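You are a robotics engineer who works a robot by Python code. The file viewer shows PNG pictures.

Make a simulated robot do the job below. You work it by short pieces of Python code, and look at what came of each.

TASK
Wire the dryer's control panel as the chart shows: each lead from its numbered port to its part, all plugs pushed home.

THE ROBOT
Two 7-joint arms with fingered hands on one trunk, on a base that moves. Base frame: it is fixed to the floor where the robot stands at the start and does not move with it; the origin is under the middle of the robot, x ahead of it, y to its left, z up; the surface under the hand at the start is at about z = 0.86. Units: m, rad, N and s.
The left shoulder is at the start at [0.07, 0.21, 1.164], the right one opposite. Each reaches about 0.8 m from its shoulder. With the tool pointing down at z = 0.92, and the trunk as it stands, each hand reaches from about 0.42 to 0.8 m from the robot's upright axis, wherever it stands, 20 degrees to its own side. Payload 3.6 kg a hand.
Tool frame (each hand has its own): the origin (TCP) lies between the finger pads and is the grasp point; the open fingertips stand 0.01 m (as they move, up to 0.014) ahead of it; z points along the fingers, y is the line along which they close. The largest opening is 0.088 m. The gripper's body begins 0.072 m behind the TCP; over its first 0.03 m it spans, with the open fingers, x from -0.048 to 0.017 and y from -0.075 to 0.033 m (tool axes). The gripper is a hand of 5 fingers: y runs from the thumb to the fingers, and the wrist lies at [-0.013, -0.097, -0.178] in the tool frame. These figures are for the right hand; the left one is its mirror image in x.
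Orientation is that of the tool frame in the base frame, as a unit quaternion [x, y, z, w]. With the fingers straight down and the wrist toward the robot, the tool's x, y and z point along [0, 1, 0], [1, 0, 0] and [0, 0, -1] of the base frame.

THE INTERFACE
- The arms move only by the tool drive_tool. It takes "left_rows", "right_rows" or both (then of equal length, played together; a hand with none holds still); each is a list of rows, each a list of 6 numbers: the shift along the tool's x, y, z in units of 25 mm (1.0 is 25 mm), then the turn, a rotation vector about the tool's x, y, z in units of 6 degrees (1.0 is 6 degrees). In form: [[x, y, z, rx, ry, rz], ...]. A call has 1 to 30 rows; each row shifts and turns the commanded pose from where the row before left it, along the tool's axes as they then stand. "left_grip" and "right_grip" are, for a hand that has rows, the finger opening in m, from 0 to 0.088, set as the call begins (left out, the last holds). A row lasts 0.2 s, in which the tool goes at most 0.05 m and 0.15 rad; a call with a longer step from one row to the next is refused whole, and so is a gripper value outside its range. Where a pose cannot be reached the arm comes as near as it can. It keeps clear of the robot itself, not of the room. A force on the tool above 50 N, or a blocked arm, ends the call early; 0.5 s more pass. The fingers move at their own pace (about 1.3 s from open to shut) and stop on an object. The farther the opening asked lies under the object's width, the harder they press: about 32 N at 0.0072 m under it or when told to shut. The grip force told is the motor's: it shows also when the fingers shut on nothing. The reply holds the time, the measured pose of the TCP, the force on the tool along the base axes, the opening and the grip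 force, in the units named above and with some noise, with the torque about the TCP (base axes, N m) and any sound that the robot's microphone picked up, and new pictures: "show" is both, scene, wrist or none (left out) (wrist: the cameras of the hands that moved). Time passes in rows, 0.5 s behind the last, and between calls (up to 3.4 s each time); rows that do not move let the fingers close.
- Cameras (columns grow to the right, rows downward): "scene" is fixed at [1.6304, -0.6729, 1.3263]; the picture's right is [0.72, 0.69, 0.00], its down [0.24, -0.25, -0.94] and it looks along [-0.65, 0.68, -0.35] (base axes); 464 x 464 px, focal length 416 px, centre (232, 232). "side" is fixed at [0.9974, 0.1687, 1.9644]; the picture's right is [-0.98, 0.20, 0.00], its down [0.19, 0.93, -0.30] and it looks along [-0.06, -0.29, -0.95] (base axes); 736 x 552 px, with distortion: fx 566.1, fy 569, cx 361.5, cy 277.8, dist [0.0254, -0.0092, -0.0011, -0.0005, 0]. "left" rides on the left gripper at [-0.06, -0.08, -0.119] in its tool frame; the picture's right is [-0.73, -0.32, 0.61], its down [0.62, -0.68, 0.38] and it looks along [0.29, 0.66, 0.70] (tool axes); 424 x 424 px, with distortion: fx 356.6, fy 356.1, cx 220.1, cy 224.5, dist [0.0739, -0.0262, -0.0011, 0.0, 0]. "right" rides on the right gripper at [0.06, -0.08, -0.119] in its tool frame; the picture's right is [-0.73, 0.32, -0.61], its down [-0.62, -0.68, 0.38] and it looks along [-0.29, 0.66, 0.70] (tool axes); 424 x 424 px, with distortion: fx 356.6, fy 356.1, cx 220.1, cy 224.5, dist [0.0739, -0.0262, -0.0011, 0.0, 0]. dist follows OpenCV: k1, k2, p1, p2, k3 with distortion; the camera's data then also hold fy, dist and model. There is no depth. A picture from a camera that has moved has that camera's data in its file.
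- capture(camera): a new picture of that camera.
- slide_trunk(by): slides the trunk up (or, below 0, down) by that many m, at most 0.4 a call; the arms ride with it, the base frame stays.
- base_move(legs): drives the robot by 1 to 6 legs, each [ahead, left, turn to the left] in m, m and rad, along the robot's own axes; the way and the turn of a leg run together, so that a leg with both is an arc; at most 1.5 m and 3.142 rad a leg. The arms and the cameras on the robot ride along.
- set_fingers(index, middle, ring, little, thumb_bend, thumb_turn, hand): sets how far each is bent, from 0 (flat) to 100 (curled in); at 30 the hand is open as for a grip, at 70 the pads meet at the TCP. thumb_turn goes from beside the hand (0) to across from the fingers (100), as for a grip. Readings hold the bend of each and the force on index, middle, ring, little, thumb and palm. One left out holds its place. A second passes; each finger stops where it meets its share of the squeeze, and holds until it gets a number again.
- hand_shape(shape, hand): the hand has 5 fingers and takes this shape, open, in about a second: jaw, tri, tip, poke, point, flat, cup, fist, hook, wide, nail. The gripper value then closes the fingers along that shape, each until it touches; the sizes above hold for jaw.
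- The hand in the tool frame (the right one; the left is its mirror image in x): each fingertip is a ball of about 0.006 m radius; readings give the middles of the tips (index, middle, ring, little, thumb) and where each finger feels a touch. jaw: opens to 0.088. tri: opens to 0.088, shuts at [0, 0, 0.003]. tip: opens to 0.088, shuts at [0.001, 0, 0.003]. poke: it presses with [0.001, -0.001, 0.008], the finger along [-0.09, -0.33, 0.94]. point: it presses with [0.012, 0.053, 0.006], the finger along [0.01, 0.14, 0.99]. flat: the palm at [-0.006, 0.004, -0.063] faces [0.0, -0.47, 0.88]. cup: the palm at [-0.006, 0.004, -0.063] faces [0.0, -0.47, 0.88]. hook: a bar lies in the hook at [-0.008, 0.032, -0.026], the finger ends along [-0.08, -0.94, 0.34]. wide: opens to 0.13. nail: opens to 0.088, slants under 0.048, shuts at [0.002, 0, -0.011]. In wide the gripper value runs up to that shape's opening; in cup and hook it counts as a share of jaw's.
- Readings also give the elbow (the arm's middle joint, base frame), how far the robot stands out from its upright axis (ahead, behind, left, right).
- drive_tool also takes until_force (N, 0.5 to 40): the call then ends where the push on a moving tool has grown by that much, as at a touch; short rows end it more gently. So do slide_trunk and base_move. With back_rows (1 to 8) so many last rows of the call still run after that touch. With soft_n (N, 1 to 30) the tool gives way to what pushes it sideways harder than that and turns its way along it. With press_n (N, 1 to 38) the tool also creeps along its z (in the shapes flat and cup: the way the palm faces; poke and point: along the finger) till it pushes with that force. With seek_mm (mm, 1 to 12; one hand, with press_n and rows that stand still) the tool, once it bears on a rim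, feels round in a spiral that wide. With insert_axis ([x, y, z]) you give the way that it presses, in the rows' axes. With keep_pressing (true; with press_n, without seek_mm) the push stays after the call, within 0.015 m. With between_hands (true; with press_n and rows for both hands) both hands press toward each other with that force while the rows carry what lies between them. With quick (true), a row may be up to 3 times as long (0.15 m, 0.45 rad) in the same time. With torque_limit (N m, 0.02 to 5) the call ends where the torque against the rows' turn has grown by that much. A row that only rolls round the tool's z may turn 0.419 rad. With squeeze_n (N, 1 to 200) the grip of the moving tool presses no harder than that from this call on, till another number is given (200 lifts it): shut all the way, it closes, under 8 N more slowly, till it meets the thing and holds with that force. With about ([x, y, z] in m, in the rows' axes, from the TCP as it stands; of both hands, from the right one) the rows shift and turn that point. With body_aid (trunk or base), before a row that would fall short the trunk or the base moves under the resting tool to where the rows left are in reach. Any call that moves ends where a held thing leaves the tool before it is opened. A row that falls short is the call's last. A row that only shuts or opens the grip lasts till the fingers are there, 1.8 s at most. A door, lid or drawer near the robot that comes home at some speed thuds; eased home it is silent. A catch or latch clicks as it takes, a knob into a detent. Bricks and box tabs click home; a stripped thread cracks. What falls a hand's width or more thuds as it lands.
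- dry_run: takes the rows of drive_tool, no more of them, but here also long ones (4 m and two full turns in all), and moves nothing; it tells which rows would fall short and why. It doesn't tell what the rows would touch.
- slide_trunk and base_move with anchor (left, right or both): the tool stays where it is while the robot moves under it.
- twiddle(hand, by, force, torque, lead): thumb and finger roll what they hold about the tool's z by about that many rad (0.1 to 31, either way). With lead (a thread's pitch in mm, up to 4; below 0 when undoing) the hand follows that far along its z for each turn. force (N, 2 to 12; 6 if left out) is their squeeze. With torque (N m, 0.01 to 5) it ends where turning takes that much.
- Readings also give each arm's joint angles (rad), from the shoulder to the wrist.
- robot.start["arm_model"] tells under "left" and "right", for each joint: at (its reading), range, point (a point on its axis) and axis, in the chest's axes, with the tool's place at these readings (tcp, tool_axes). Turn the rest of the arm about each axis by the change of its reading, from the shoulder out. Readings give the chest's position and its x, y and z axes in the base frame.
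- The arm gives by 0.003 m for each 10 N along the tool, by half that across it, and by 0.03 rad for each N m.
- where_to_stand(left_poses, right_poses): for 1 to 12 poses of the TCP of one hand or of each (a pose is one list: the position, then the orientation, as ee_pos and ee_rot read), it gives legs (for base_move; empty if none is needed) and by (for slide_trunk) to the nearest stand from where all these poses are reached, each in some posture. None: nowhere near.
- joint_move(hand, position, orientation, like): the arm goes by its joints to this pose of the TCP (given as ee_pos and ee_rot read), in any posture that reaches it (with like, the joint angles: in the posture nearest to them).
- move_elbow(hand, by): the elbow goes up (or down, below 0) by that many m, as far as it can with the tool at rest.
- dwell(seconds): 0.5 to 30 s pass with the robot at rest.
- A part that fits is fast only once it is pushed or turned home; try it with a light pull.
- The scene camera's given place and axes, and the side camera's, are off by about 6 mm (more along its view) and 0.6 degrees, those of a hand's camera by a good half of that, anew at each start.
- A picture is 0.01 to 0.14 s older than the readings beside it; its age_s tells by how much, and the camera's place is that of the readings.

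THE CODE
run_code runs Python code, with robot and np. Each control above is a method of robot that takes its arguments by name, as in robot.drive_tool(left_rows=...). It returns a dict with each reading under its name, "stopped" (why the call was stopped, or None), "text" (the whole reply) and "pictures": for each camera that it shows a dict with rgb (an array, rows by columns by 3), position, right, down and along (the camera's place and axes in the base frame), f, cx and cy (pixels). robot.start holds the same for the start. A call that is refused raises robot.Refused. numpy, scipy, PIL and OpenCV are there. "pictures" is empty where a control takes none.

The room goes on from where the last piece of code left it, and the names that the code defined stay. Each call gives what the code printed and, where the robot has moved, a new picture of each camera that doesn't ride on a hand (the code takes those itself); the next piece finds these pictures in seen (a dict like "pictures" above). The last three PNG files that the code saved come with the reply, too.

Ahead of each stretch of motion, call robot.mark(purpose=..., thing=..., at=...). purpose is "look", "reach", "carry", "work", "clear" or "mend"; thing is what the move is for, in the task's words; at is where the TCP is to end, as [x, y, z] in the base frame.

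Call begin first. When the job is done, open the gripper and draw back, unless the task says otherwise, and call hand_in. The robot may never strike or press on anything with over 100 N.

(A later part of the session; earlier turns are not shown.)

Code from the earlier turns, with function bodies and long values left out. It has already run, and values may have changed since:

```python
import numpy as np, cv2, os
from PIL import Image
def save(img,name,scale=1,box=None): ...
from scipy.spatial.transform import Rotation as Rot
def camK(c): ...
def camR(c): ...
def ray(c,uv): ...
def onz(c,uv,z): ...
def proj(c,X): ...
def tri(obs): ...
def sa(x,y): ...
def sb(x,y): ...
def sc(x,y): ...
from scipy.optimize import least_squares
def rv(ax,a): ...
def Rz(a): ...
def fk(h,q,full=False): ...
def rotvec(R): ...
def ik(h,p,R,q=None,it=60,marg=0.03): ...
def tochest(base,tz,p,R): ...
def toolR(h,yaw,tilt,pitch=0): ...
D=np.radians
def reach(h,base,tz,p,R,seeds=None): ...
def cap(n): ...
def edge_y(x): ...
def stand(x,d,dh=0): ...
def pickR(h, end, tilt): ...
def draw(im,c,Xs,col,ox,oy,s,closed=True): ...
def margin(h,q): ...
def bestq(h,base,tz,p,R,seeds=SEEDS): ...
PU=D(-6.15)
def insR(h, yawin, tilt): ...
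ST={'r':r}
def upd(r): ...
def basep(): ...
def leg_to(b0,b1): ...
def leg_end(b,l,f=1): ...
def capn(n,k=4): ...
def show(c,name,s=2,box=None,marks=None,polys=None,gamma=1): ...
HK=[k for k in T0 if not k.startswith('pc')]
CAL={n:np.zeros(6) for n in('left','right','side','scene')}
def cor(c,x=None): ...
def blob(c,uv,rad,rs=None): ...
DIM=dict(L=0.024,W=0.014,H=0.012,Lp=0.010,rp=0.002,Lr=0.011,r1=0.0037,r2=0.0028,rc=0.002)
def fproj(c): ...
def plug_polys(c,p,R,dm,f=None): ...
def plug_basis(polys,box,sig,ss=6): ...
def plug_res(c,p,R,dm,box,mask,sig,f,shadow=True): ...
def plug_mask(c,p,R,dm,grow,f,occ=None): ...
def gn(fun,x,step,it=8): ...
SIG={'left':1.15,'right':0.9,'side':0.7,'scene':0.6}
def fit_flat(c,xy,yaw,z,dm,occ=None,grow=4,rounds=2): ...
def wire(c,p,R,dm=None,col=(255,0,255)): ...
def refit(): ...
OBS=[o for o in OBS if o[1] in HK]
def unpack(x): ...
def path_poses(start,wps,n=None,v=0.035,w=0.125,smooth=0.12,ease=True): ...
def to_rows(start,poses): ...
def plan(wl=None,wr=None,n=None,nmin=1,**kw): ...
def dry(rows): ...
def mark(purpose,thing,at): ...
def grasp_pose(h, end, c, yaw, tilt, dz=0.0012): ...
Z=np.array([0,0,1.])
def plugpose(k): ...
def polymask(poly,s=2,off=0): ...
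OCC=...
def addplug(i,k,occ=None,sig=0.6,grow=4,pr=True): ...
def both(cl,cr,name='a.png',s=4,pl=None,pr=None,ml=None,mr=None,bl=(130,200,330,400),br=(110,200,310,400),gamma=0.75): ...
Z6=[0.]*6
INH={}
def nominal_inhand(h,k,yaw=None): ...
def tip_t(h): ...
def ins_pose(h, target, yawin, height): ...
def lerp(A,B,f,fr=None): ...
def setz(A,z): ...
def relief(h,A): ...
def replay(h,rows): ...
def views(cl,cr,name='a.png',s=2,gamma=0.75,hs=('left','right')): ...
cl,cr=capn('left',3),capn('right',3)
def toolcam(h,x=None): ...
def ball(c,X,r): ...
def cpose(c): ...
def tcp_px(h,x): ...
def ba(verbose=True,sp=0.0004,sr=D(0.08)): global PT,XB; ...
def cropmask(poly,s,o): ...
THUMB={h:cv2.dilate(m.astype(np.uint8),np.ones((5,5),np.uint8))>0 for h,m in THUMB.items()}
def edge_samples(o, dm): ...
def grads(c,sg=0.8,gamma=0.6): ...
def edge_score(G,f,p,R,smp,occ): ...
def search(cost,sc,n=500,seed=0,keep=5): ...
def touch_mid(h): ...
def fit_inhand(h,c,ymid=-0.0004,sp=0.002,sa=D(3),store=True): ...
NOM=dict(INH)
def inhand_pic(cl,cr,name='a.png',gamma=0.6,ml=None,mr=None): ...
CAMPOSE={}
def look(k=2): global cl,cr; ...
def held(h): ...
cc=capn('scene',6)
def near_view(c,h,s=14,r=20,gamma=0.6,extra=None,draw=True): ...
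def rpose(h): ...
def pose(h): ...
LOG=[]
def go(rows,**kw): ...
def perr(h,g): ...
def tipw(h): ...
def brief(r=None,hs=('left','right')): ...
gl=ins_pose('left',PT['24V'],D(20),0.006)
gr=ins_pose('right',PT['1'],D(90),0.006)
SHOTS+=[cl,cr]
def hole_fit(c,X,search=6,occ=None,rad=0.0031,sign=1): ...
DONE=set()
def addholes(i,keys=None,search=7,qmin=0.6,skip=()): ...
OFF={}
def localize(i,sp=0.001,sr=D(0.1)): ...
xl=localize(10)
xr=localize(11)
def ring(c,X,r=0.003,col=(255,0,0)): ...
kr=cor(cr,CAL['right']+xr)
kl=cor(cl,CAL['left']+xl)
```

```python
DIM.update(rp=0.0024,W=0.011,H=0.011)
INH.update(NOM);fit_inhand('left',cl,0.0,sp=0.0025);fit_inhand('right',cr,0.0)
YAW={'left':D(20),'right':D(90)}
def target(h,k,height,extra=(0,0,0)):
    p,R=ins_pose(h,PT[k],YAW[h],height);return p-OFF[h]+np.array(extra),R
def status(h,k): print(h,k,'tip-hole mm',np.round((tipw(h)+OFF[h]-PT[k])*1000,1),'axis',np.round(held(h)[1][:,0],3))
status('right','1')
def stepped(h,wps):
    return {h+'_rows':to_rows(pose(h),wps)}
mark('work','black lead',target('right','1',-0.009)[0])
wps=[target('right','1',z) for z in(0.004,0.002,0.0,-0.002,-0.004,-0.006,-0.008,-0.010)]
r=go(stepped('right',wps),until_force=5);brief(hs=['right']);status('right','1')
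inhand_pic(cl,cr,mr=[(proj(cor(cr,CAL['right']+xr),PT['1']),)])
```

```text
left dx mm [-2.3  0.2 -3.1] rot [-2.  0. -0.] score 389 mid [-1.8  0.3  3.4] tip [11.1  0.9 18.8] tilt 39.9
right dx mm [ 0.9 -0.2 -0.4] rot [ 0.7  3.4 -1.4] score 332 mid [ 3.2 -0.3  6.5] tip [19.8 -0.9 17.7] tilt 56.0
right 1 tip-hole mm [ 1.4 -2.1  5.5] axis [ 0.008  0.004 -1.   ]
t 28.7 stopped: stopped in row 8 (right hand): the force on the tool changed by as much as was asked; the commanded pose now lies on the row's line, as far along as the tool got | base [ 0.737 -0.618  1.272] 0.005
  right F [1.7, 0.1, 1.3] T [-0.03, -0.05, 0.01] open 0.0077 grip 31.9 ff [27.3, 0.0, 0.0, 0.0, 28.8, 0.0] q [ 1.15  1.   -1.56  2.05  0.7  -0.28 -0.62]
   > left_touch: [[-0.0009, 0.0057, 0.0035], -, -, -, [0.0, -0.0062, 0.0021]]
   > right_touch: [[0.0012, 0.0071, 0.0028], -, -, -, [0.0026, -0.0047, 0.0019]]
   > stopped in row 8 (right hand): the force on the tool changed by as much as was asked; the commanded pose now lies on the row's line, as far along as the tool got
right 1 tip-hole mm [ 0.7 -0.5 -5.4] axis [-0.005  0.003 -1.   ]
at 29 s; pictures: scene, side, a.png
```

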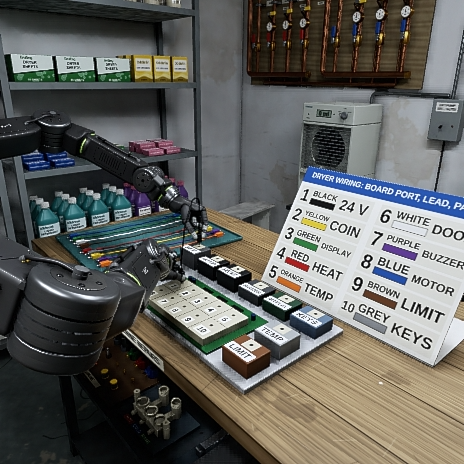

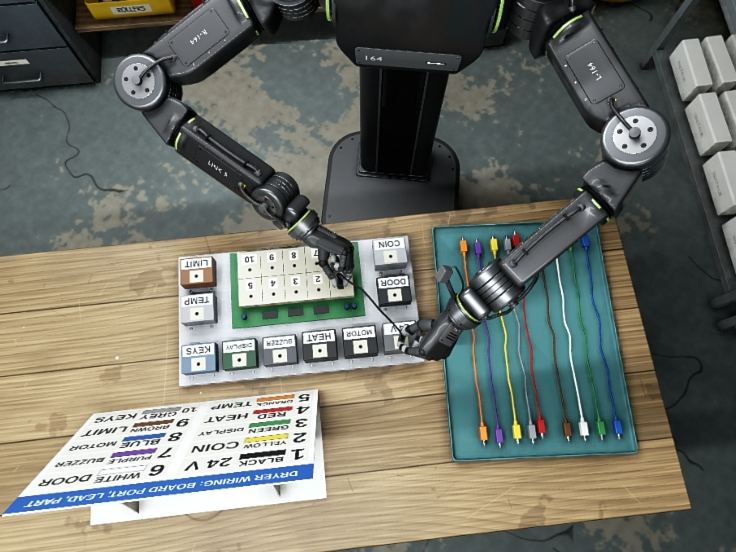

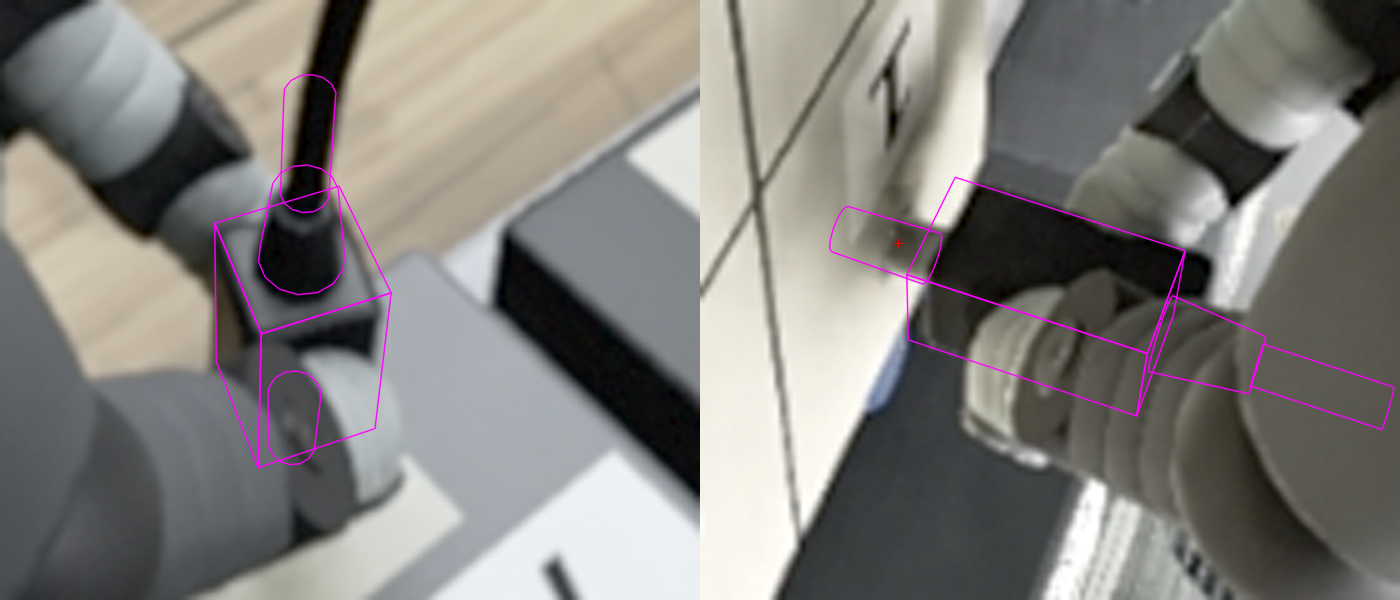

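```python
brief(hs=['left'])
def vmove(h,dzs):
    p,R=pose(h);return {h+'_rows':to_rows((p,R),[(p+Z*d,R) for d in dzs])}
r=go(vmove('right',-0.0015*np.arange(1,10)),until_force=16);brief(hs=['right']);status('right','1')
inhand_pic(cl,cr,mr=[(proj(cor(cr,CAL['right']+xr),PT['1']),)])
```

```text
t 28.7 stopped: stopped in row 8 (right hand): the force on the tool changed by as much as was asked; the commanded pose now lies on the row's line, as far along as the tool got | base [ 0.737 -0.618  1.272] 0.005
  left F [-0.1, -0.6, 0.6] T [0.0, 0.0, 0.02] open 0.0081 grip 14.7 ff [13.5, 0.1, 0.0, 0.0, 13.5, 0.1] q [ 1.7   0.56 -2.08  1.45  1.87 -0.23  0.8 ]
   > left_touch: [[-0.0009, 0.0057, 0.0035], -, -, -, [0.0, -0.0062, 0.0021]]
   > right_touch: [[0.0012, 0.0071, 0.0028], -, -, -, [0.0026, -0.0047, 0.0019]]
   > stopped in row 8 (right hand): the force on the tool changed by as much as was asked; the commanded pose now lies on the row's line, as far along as the tool got
t 31.2 stopped: None | base [ 0.735 -0.62   1.272] 0.005
  right F [3.0, -2.1, 14.1] T [0.03, 0.07, -0.05] open 0.0087 grip 32.2 ff [26.0, 0.0, 0.1, 0.0, 29.9, 0.1] q [ 1.11  0.99 -1.54  2.03  0.67 -0.26 -0.61]
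   > left_touch: [[-0.0008, 0.006, 0.003], -, -, -, [0.0005, -0.0061, 0.0015]]
   > right_touch: [[-0.0001, 0.0061, 0.0017], -, -, -, [-0.003, -0.0039, 0.0016]]
right 1 tip-hole mm [ -1.3  -1.4 -12.1] axis [-0.007  0.011 -1.   ]
at 31 s; pictures: scene, side, a.png
```

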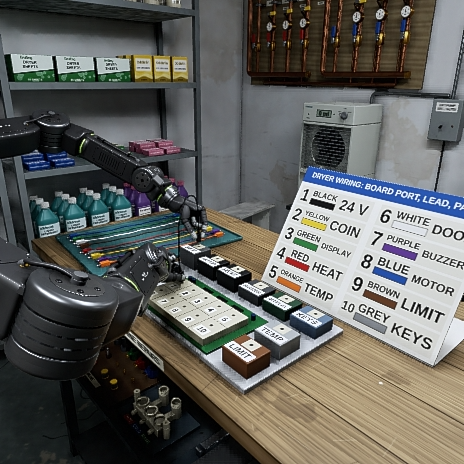

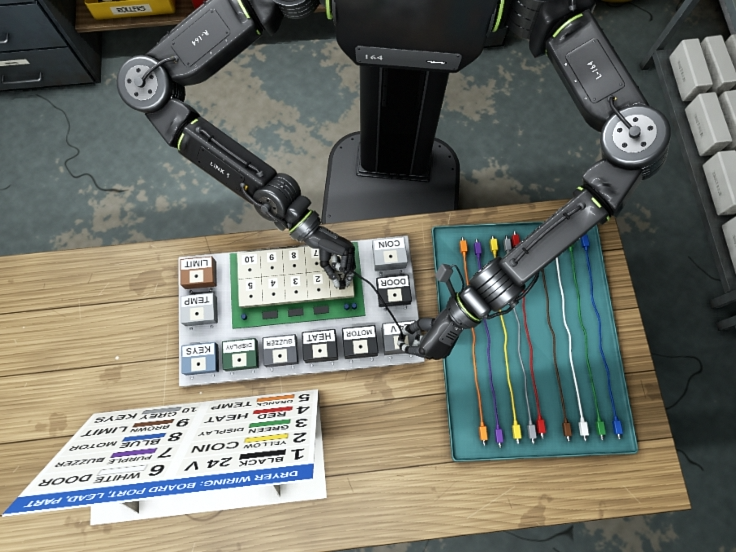

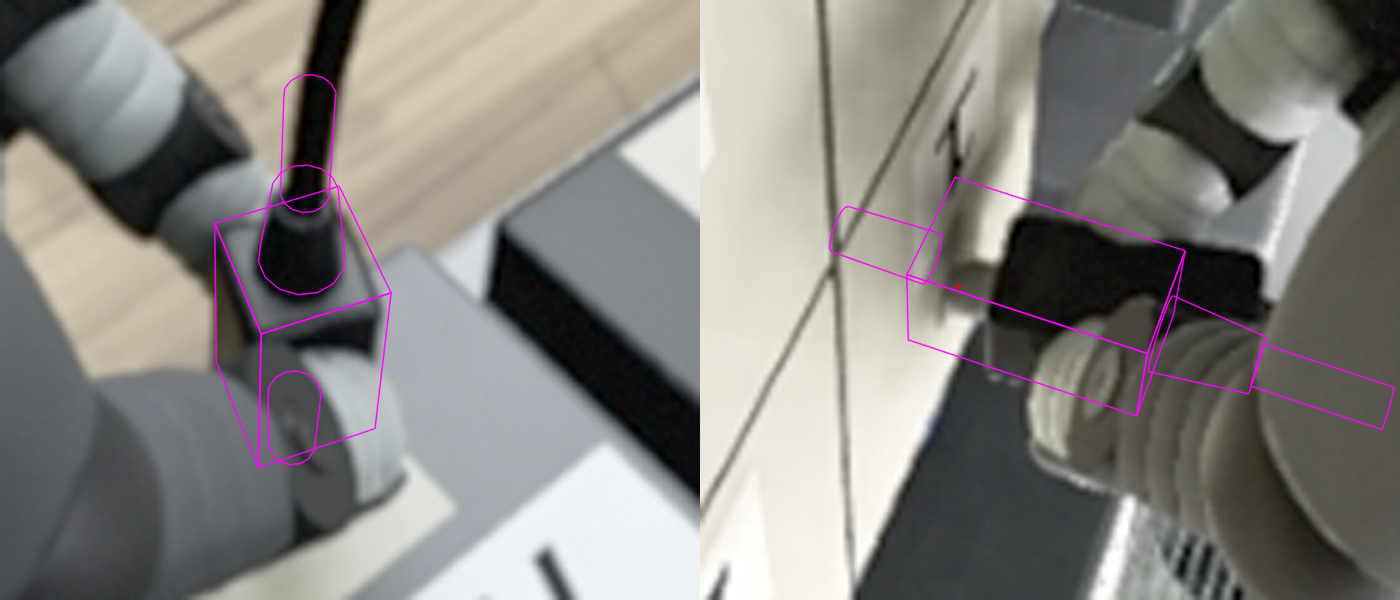

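```python
print(r['right_bend'],r['right_fingertips']);print(r['text'][-400:])
look(3);print(cr['position'])
cc=capn('scene',4);cs=capn('side',4)
a=show(cr,None,9,(150,245,250,335),gamma=0.5)
u,v=np.round(proj(cor(cs),PT['1'])).astype(int);b=show(cs,None,9,(u-45,v-55,u+45,v+35),gamma=0.6,marks=[(proj(cor(cs),PT['1']),),(proj(cor(cs),PT['1']+Z*0.03),(0,255,0))])
Image.fromarray(np.hstack([a,b])).save('a.png')
```

```text
[67.0, 100.0, 100.0, 100.0, 66.0, 100.0] [[0.0013, 0.0103, 0.0032], [-0.0058, -0.0015, -0.0503], [-0.0215, -0.003, -0.0553], [-0.0314, -0.0047, -0.0588], [-0.004, -0.0062, 0.0015]]
1, 2.033, 0.67, -0.262, -0.611]
right_elbow: [1.2399, -0.5172, 1.0852]
right joints allow a turn about the tool's z of: [1.571, -2.967]
trunk travel left (down, up): [-0.705, 0.235]
robot x, y, heading: [0.7348, -0.6162, 1.275]
stands out: [0.669, 0.267, 0.429, 0.516]
chest position: [0.7359, -0.6157, 1.1685]
chest axes: [[0.2942, 0.9558, -0.0011], [-0.9558, 0.2942, 0.0005], [0.0008, 0.0009, 1.0]]
[ 1.0413 -0.2867  0.9212]
at 31 s; pictures: a.png
```

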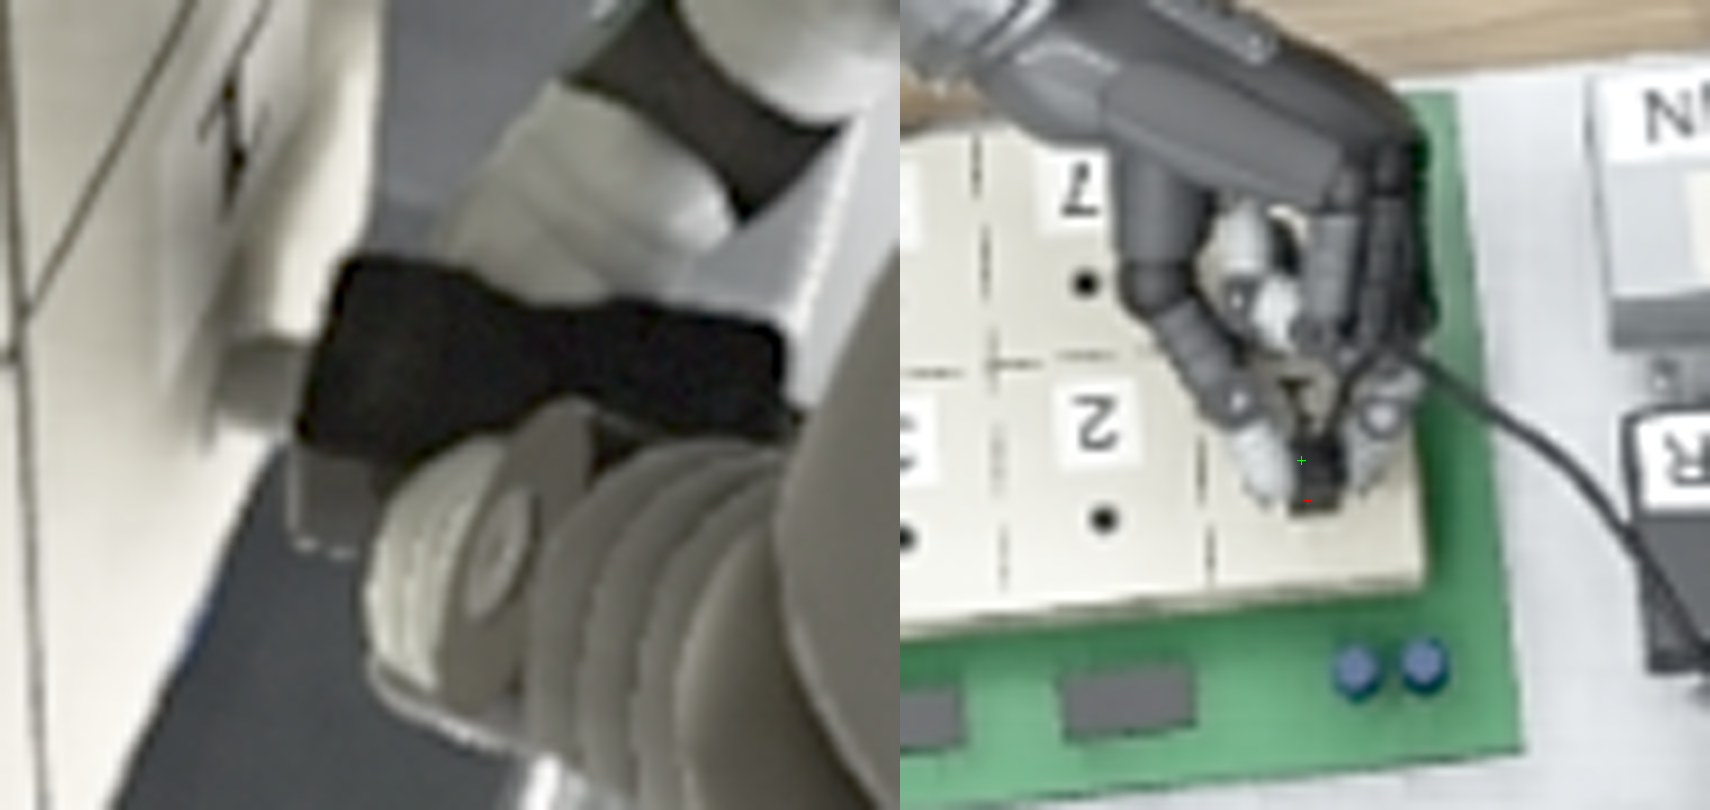

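```python
U=np.array([np.cos(PU),np.sin(PU),0]);V=np.array([-np.sin(PU),np.cos(PU),0])
def about(h,c,w,shift=(0,0,0),n=4):
    p,R=pose(h);out=[]
    for f in np.arange(1,n+1)/n:
        Q=cv2.Rodrigues(np.array(w,float)*f)[0];out.append((c+Q@(p-c)+np.array(shift)*f,Q@R))
    return {h+'_rows':to_rows((p,R),out)}
print(np.cross(V,Z),U)
mark('work','black lead',pose('right')[0]+U*0.003)
r=go(about('right',PT['1'],V*D(7),U*0.001,5),until_force=12);brief(hs=['right']);print(r['right_fingertips'][0],r['right_fingertips'][4])
def sidezoom(k,s=9,r=45):
    cs=capn('side',3);u,v=np.round(proj(cor(cs),PT[k])).astype(int)
    return show(cs,None,s,(u-r,v-r-10,u+r,v+r-10),gamma=0.6,marks=[(proj(cor(cs),PT[k]),),(proj(cor(cs),PT[k]+Z*0.022),(0,255,0))])
def seated(k,R=None):
    return PT[k]+Z*DIM['L']/2,(R if R is not None else np.c_[-Z,U,np.cross(-Z,U)])
a=show(cr,None,9,(150,245,250,335),gamma=0.5,polys=[ring(cor(cr),PT['1']),(proj(cor(cr),np.array([PT['1'],PT['1']+Z*0.03])),(0,255,0))])
Image.fromarray(np.hstack([a,sidezoom('1')])).save('a.png')
```

```text
[ 0.9942 -0.1071  0.    ] [ 0.9942 -0.1071  0.    ]
t 32.6 stopped: None | base [ 0.735 -0.619  1.272] 0.006
  right F [0.0, -1.0, 7.9] T [0.01, -0.02, 0.03] open 0.0089 grip 32.4 ff [27.4, 0.0, 0.1, 0.0, 27.9, 0.0] q [ 1.09  1.01 -1.56  2.    0.71 -0.12 -0.6 ]
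   > left_touch: [[-0.0012, 0.0058, 0.0027], -, -, -, [0.0002, -0.0063, 0.0023]]
   > right_touch: [[0.0007, 0.0074, 0.0017], -, -, -, [-0.0011, -0.004, 0.0013]]
   > heard: snap
[0.0013, 0.0103, 0.0032] [-0.001, -0.0069, 0.0005]
at 33 s; pictures: scene, side, a.png
```

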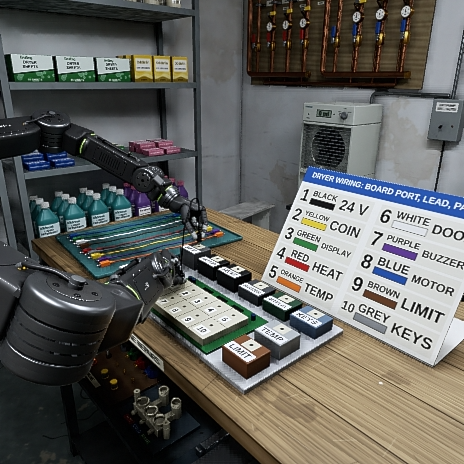

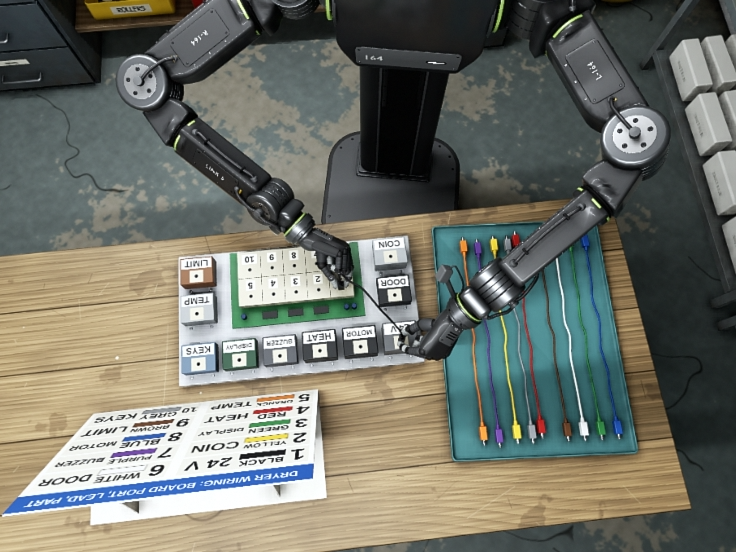

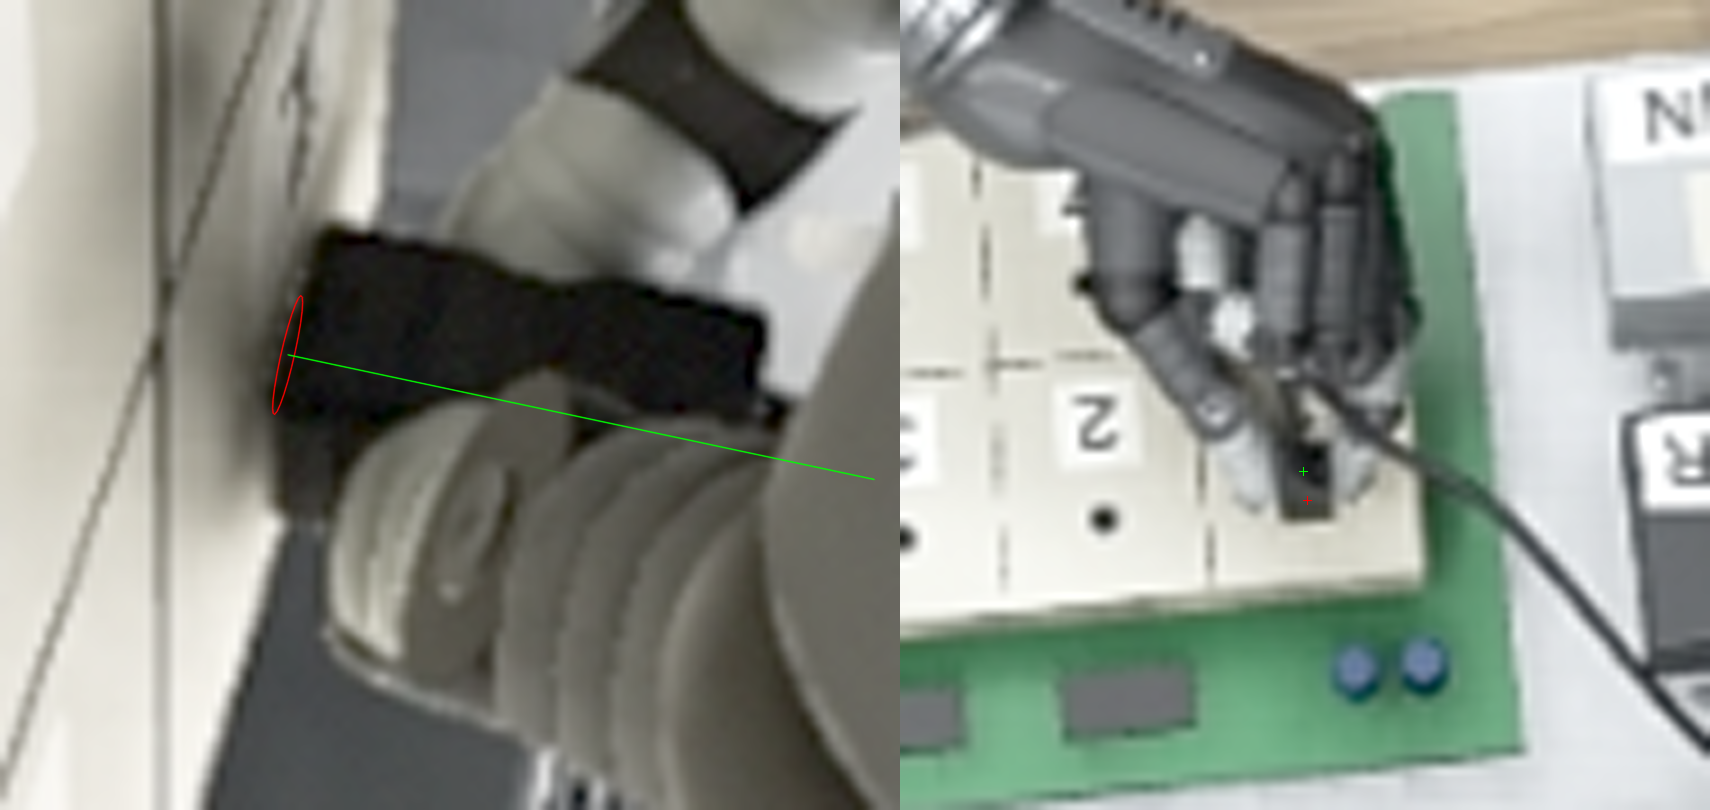

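```python
mark('work','black lead',pose('right')[0]+Z*0.008)
p0=pose('right')[0]
r=go(about('right',PT['1']+Z*0.012,-V*D(5),Z*0.010-U*0.0005,6),until_force=11);brief(hs=['right']);print(r['right_fingertips'][0],r['right_fingertips'][4],(pose('right')[0]-p0)*1000)
a=show(cr,None,7,(130,235,240,335),gamma=0.5,polys=[ring(cor(cr),PT['1']),(proj(cor(cr),np.array([PT['1'],PT['1']+Z*0.022])),(0,255,0))])
Image.fromarray(a).save('a.png')
```

```text
t 34.4 stopped: None | base [ 0.737 -0.618  1.272] 0.005
  right F [2.5, 0.7, -4.3] T [0.03, -0.11, 0.0] open 0.009 grip 32.5 ff [22.7, 0.0, 0.0, 0.1, 25.1, 0.0] q [ 1.12  1.01 -1.55  2.03  0.69 -0.23 -0.6 ]
   > left_touch: [[-0.0012, 0.0065, 0.0027], -, -, -, [-0.0001, -0.006, 0.0022]]
   > right_touch: [[0.0012, 0.0067, 0.0025], -, -, -, [0.0055, -0.0035, 0.0019]]
[0.0013, 0.0102, 0.0026] [0.0065, -0.0065, 0.0011] [1.8217 0.2248 5.6294]
at 34 s; pictures: scene, side, a.png
```

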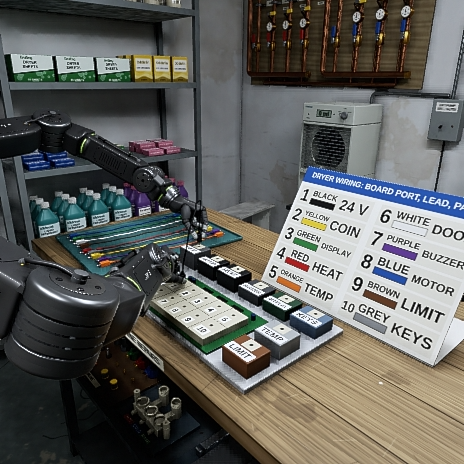

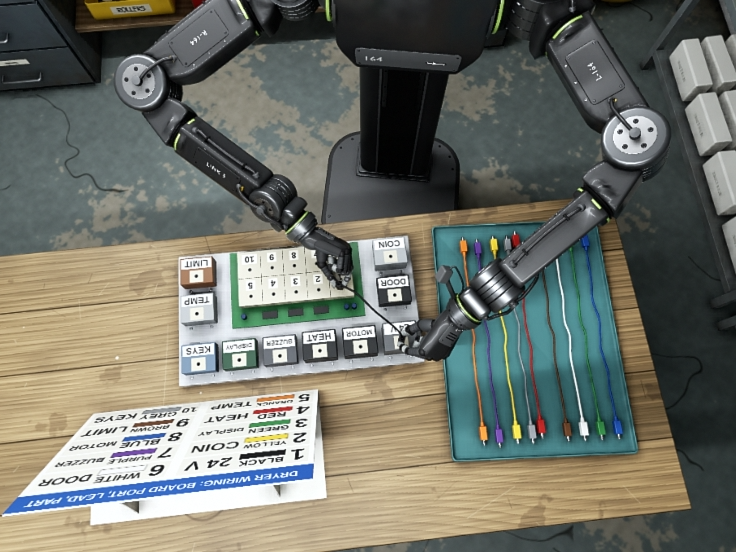

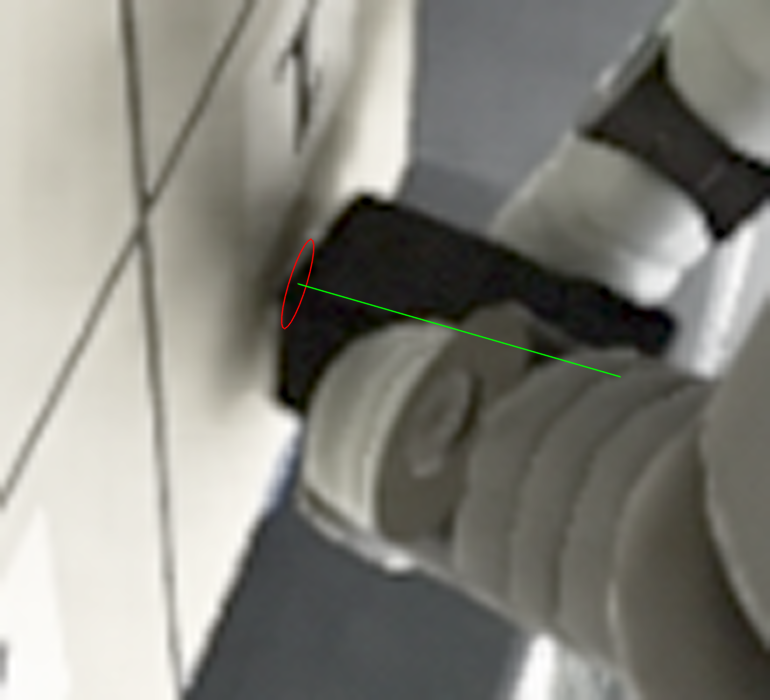

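```python
def release_rows(h,wps,still=2,**kw):
    rows=plan(**{'wl' if h=='left' else 'wr':wps},**kw);return {h+'_rows':[Z6]*still+rows[h+'_rows']}
p,R=pose('right');g=(p-V*0.07+Z*0.05,R)
mark('clear','black lead',g[0])
r=go(release_rows('right',[g],v=0.02),right_grip=0.02);brief();INH.pop('right');DONE.add('1')
SHOTS+=[cl,cr];n=len(SHOTS);addholes(n-2,skip=['24V']);addholes(n-1);xl=localize(n-2);xr=localize(n-1)
INH['left']=NOM['left'];fit_inhand('left',cl,0.0,sp=0.0025);status('left','24V')
kr=cor(cr,CAL['right']+xr)
a=show(cr,None,6,(100,200,260,330),gamma=0.6,polys=wire(kr,*seated('1'))+wire(kr,held('left')[0]+OFF['left'],held('left')[1],col=(0,255,0))+[ring(kr,PT['24V'])])
b=show(cr,None,6,(100,200,260,330),gamma=0.6)
Image.fromarray(np.hstack([a,b])).save('a.png')
```

```text
t 37.3 stopped: None | base [ 0.736 -0.618  1.272] 0.005
  left F [0.5, -1.1, 0.0] T [-0.03, 0.03, 0.02] open 0.0081 grip 14.0 ff [13.5, 0.0, 0.0, 0.1, 13.6, 0.0] q [ 1.7   0.56 -2.08  1.45  1.87 -0.23  0.8 ]
  right F [0.3, -0.2, -0.2] T [-0.02, -0.02, 0.02] open 0.0223 grip 0.0 ff [0.0, 0.1, 0.0, 0.0, 0.0, 0.0] q [ 1.09  1.21 -1.44  2.36  0.64 -0.37 -0.5 ]
   > left_touch: [[-0.0019, 0.0062, 0.0037], -, -, -, [0.0006, -0.006, 0.0021]]
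12 left HEAT:[ 1.4 -0.4] q0.89; MOTOR:[ 1.  -0.4] q0.88 X
13 right 2:[ 2.6 -0.4] q0.86; 6:[ 2.9 -0.2] q0.90; 7:[ 3.6 -0.5] q0.90; DOOR:[1.2 0.1] q0.71; COIN:[ 1.6 -0.1] q0.73
left true-minus-assumed TCP mm [-0.4  0.5 -0.3] res 0.1
right true-minus-assumed TCP mm [ 0.6 -0.3 -1. ] res 0.2
left dx mm [-1.6  0.3 -2.8] rot [-1.8  1.4  2. ] score 372 mid [-0.9  0.4  3.8] tip [12.3  1.3 18.8] tilt 41.3
left 24V tip-hole mm [1.2 1.5 6.5] axis [ 0.01   0.056 -0.998]
at 37 s; pictures: scene, side, a.png
```

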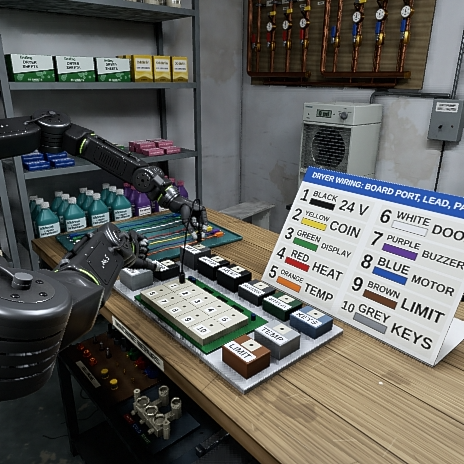

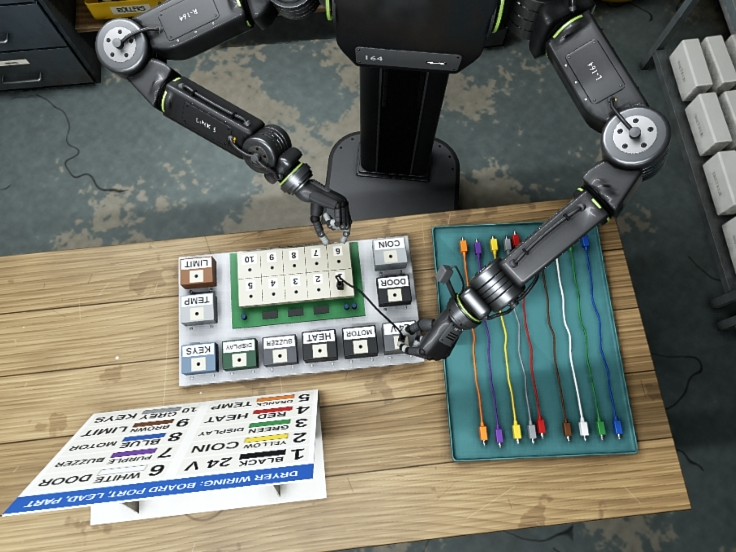

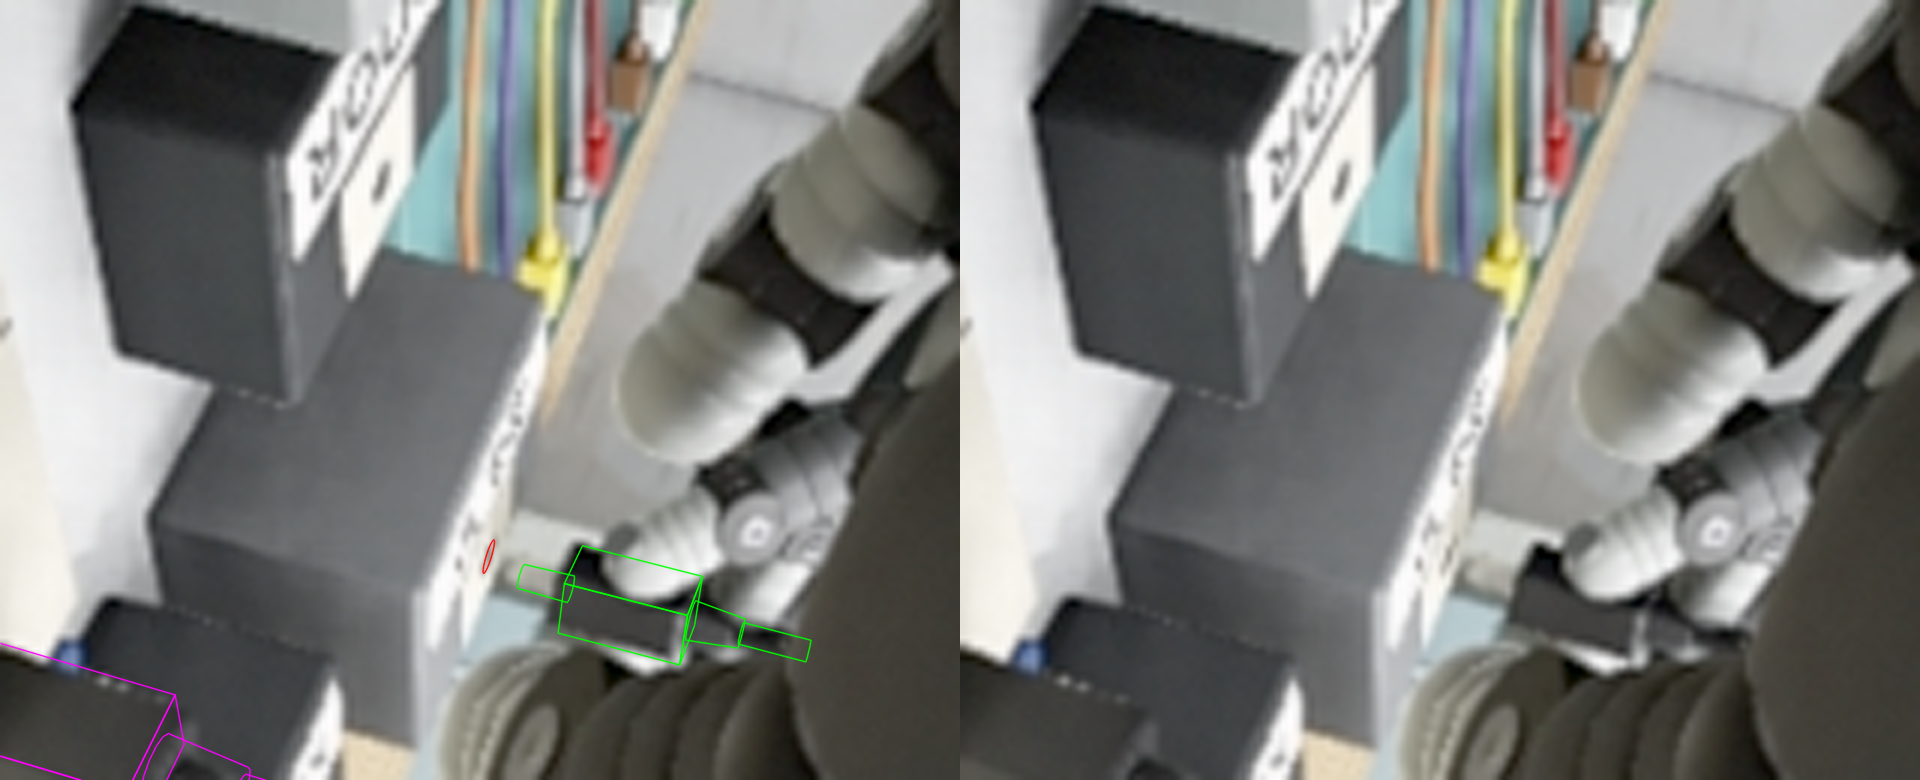

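```python
def fit_inhand(h,c,ymid=0.0,sp=0.002,sa=D(3),others=(),sxz=D(1.0),store=True):
    tc=toolcam(h);f=fproj(tc);G=grads(c);p0,R0=INH[h];p0=np.r_[p0[0],ymid,p0[2]];smp=edge_samples((tc['position']-p0)@R0,DIM)
    sc=np.array([sp,0.0004,sp,sxz,sa,sxz]);piv=np.array([0,ymid,0.003]);pw,Rw=CAMPOSE[h];pw=pw+OFF.get(h,0)
    ex=[(grads(k),fproj(k),edge_samples((Rw.T@(k['position']-pw)-p0)@R0,DIM),occ) for k,occ in others]
    def P_(x):
        Q=cv2.Rodrigues(x[3:])[0];return piv+Q@(p0-piv)+x[:3],Q@R0
    def cost(x):
        p,R=P_(x);s=edge_score(G,f,p,R,smp,THUMB[h])
        for G2,f2,s2,occ in ex: s+=0.7*edge_score(G2,f2,pw+Rw@p,Rw@R,s2,occ)
        return -s+6*((x/sc)**2).sum()
    x,fv=search(cost,sc,n=400,keep=4);p,R=P_(x);tip=p+R[:,0]*(DIM['L']/2+DIM['Lp'])
    print(h,'dx mm',np.round(x[:3]*1000,1),'rot',np.round(np.degrees(x[3:]),1),'score',round(-fv),'mid',np.round(p*1000,1),'tip',np.round(tip*1000,1),'tilt',round(np.degrees(np.arctan2(R[0,0],R[2,0])),1))
    if store:INH[h]=(p,R)
    return p,R
INH['left']=NOM['left'];fit_inhand('left',cl,0.0,sp=0.0025,others=[(kr,None)]);status('left','24V')
a=show(cr,None,8,(170,270,250,330),gamma=0.6,polys=wire(kr,held('left')[0]+OFF['left'],held('left')[1],col=(0,255,0))+[ring(kr,PT['24V'])])
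b=show(cl,None,6,(190,255,270,335),gamma=0.6,polys=wire(toolcam('left'),*INH['left']))
Image.fromarray(np.hstack([a,b])).save('a.png')
```

```text
left dx mm [-0.2  0.2 -1.4] rot [-0.5  2.   0. ] score 560 mid [0.5 0.2 5.2] tip [13.8  0.3 20.1] tilt 41.9
left 24V tip-hole mm [0.4 0.8 4.5] axis [-0.017  0.026 -1.   ]
at 37 s; pictures: a.png
```

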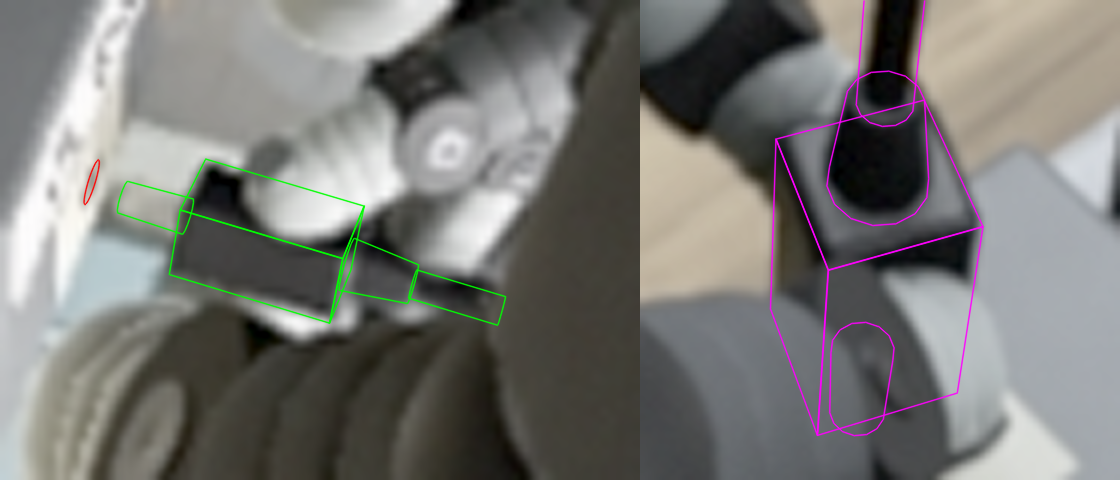

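```python
def enter(h,k,depth=-0.0065,uf=4.5):
    z0=(tipw(h)+OFF[h]-PT[k])[2];zs=[z for z in(0.008,0.0045,0.002) if z<z0-0.0012]+list(np.arange(0.0005,depth-1e-4,-0.00175))
    if len(zs)<6: zs=[min(z0,0.003)]+zs
    r=go(stepped(h,[target(h,k,z) for z in zs]),until_force=uf);brief(hs=[h]);status(h,k);return r
def push(h,k,dz=0.012,roll=5,n=8,uf=18,shift=0.001):
    y=pose(h)[1][:,1].copy();y[2]=0;y/=np.linalg.norm(y);w=np.cross(y,Z)*D(roll)   # top of the plug toward the thumb
    assert np.cross(w,Z)@y<=0 or roll<0
    r=go(about(h,PT[k]-OFF[h],w,-Z*dz-y*shift,n),until_force=uf);brief(hs=[h]);status(h,k);print(r[h+'_fingertips'][0],r[h+'_fingertips'][4]);return r
mark('work','black lead',target('left','24V',-0.009)[0])
r=enter('left','24V');print(r['left_fingertips'][0],r['left_fingertips'][4])
def pic_ins(h,k,oth,name='a.png'):
    co={'left':cl,'right':cr};ims=[]
    for n in([h,oth] if oth else [h]):
        c=co[n];kk=cor(c);u,v=np.round(proj(kk,PT[k]+Z*0.01)).astype(int);s=6 if n==h else 10;rr=360//s
        if rr<u<424-rr+20 and rr-20<v<424-rr+20:
            u=min(u,424-rr);v=min(max(v,rr),424-rr)
            ims.append(show(c,None,s,(u-rr,v-rr,u+rr,v+rr),gamma=0.55,polys=[ring(kk,PT[k]),(proj(kk,np.array([PT[k],PT[k]+Z*0.022])),(0,255,0))]))
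    Image.fromarray(np.hstack(ims)).save(name)
pic_ins('left','24V','right')
```

```text
t 39.2 stopped: stopped in row 6 (left hand): the force on the tool changed by as much as was asked; the commanded pose now lies on the row's line, as far along as the tool got | base [ 0.736 -0.618  1.272] 0.005
  left F [0.2, 0.8, 1.4] T [0.05, -0.01, 0.01] open 0.0065 grip 27.0 ff [24.6, 0.0, 0.0, 0.1, 24.0, 0.1] q [ 1.63  0.58 -2.    1.43  1.91 -0.26  0.73]
   > left_touch: [[-0.0009, 0.0061, 0.0028], -, -, -, [0.0, -0.0058, 0.0014]]
   > stopped in row 6 (left hand): the force on the tool changed by as much as was asked; the commanded pose now lies on the row's line, as far along as the tool got
left 24V tip-hole mm [ 2.5  0.5 -3.4] axis [ 0.006 -0.001 -1.   ]
[-0.0006, 0.0085, 0.0018] [0.0001, -0.0094, 0.0021]
at 39 s; pictures: scene, side, a.png
```

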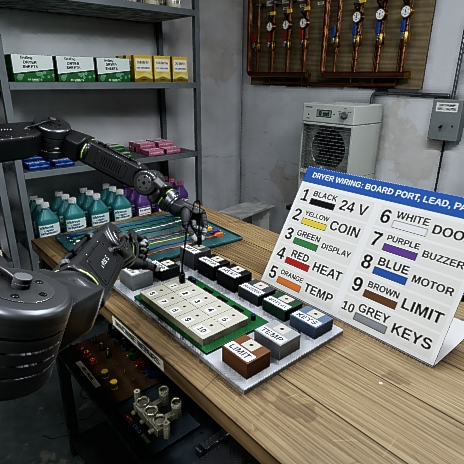

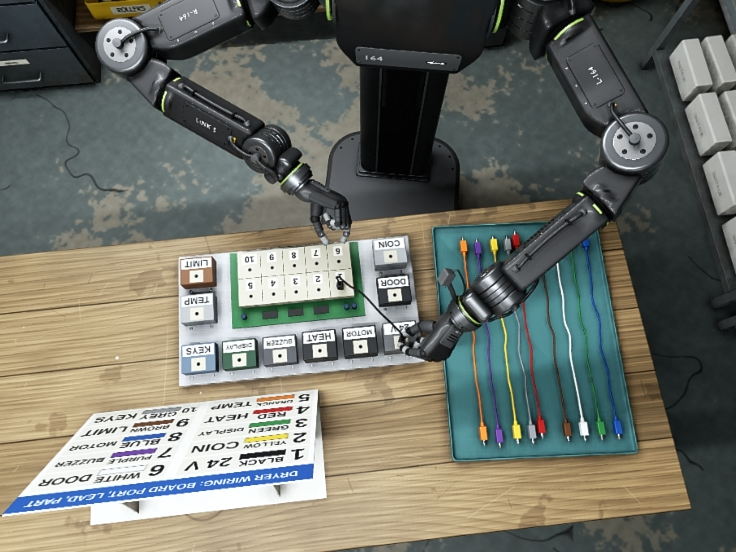

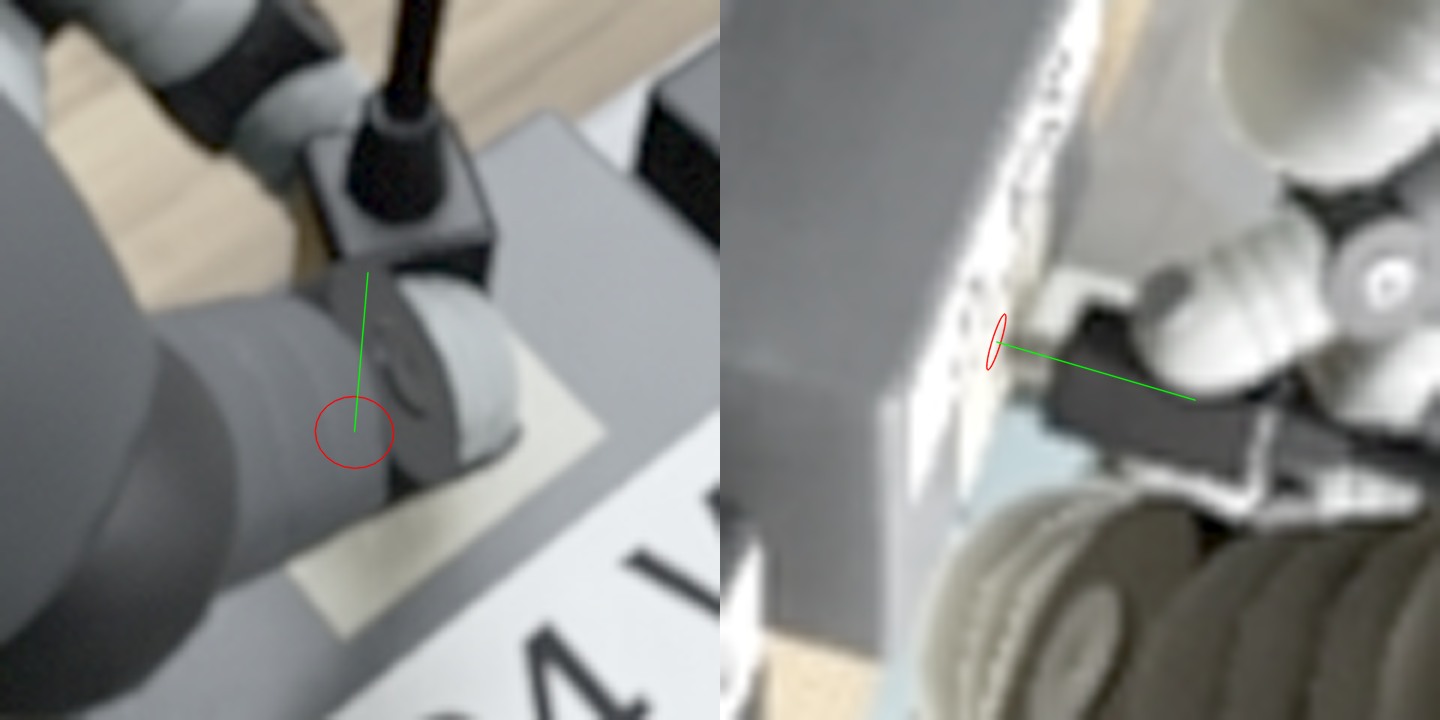

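```python
def relocate(skip=()):
    SHOTS.extend([cl,cr]);n=len(SHOTS);addholes(n-2,skip=skip);addholes(n-1,skip=skip)
    K={'left':cor(cl,CAL['left']+localize(n-2)),'right':cor(cr,CAL['right']+localize(n-1))};return K
def topoff(h,k):
    p,R=held(h);d=p+OFF[h]-R[:,0]*0.004-PT[k];print(h,'grip point over hole mm',np.round(d*1000,1));return d
K=relocate(['24V'])
fit_inhand('left',cl,0.0002,sp=0.0012,others=[(K['right'],None)],sxz=D(1.5));status('left','24V');d=topoff('left','24V')
a=show(cr,None,8,(170,270,250,330),gamma=0.6,polys=wire(K['right'],held('left')[0]+OFF['left'],held('left')[1],col=(0,255,0))+[ring(K['right'],PT['24V'])])
b=show(cl,None,6,(190,255,270,335),gamma=0.6,polys=wire(toolcam('left'),*INH['left'])+[ring(K['left'],PT['24V'])])
Image.fromarray(np.hstack([a,b])).save('a.png')
```

```text
14 left HEAT:[ 2.6 -2.5] q0.88; MOTOR:[ 2.7 -2.5] q0.80
15 right 2:[ 2.6 -0.3] q0.84; 6:[ 2.7 -0.2] q0.89; 7:[ 3.5 -0.5] q0.90; DOOR:[ 1.2 -0.2] q0.71; COIN:[1.4 0.1] q0.70
left true-minus-assumed TCP mm [-1.4  0.4 -1.3] res 0.1
right true-minus-assumed TCP mm [ 0.6 -0.3 -1. ] res 0.2
left dx mm [-0.9 -0.4 -1.8] rot [0.5 0.9 0.6] score 498 mid [-0.4 -0.2  3.4] tip [13.2 -0.1 18.1] tilt 42.7
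left 24V tip-hole mm [ 0.6  0.4 -2.5] axis [-0.007  0.006 -1.   ]
left grip point over hole mm [ 0.7  0.3 21.5]
at 39 s; pictures: a.png
```

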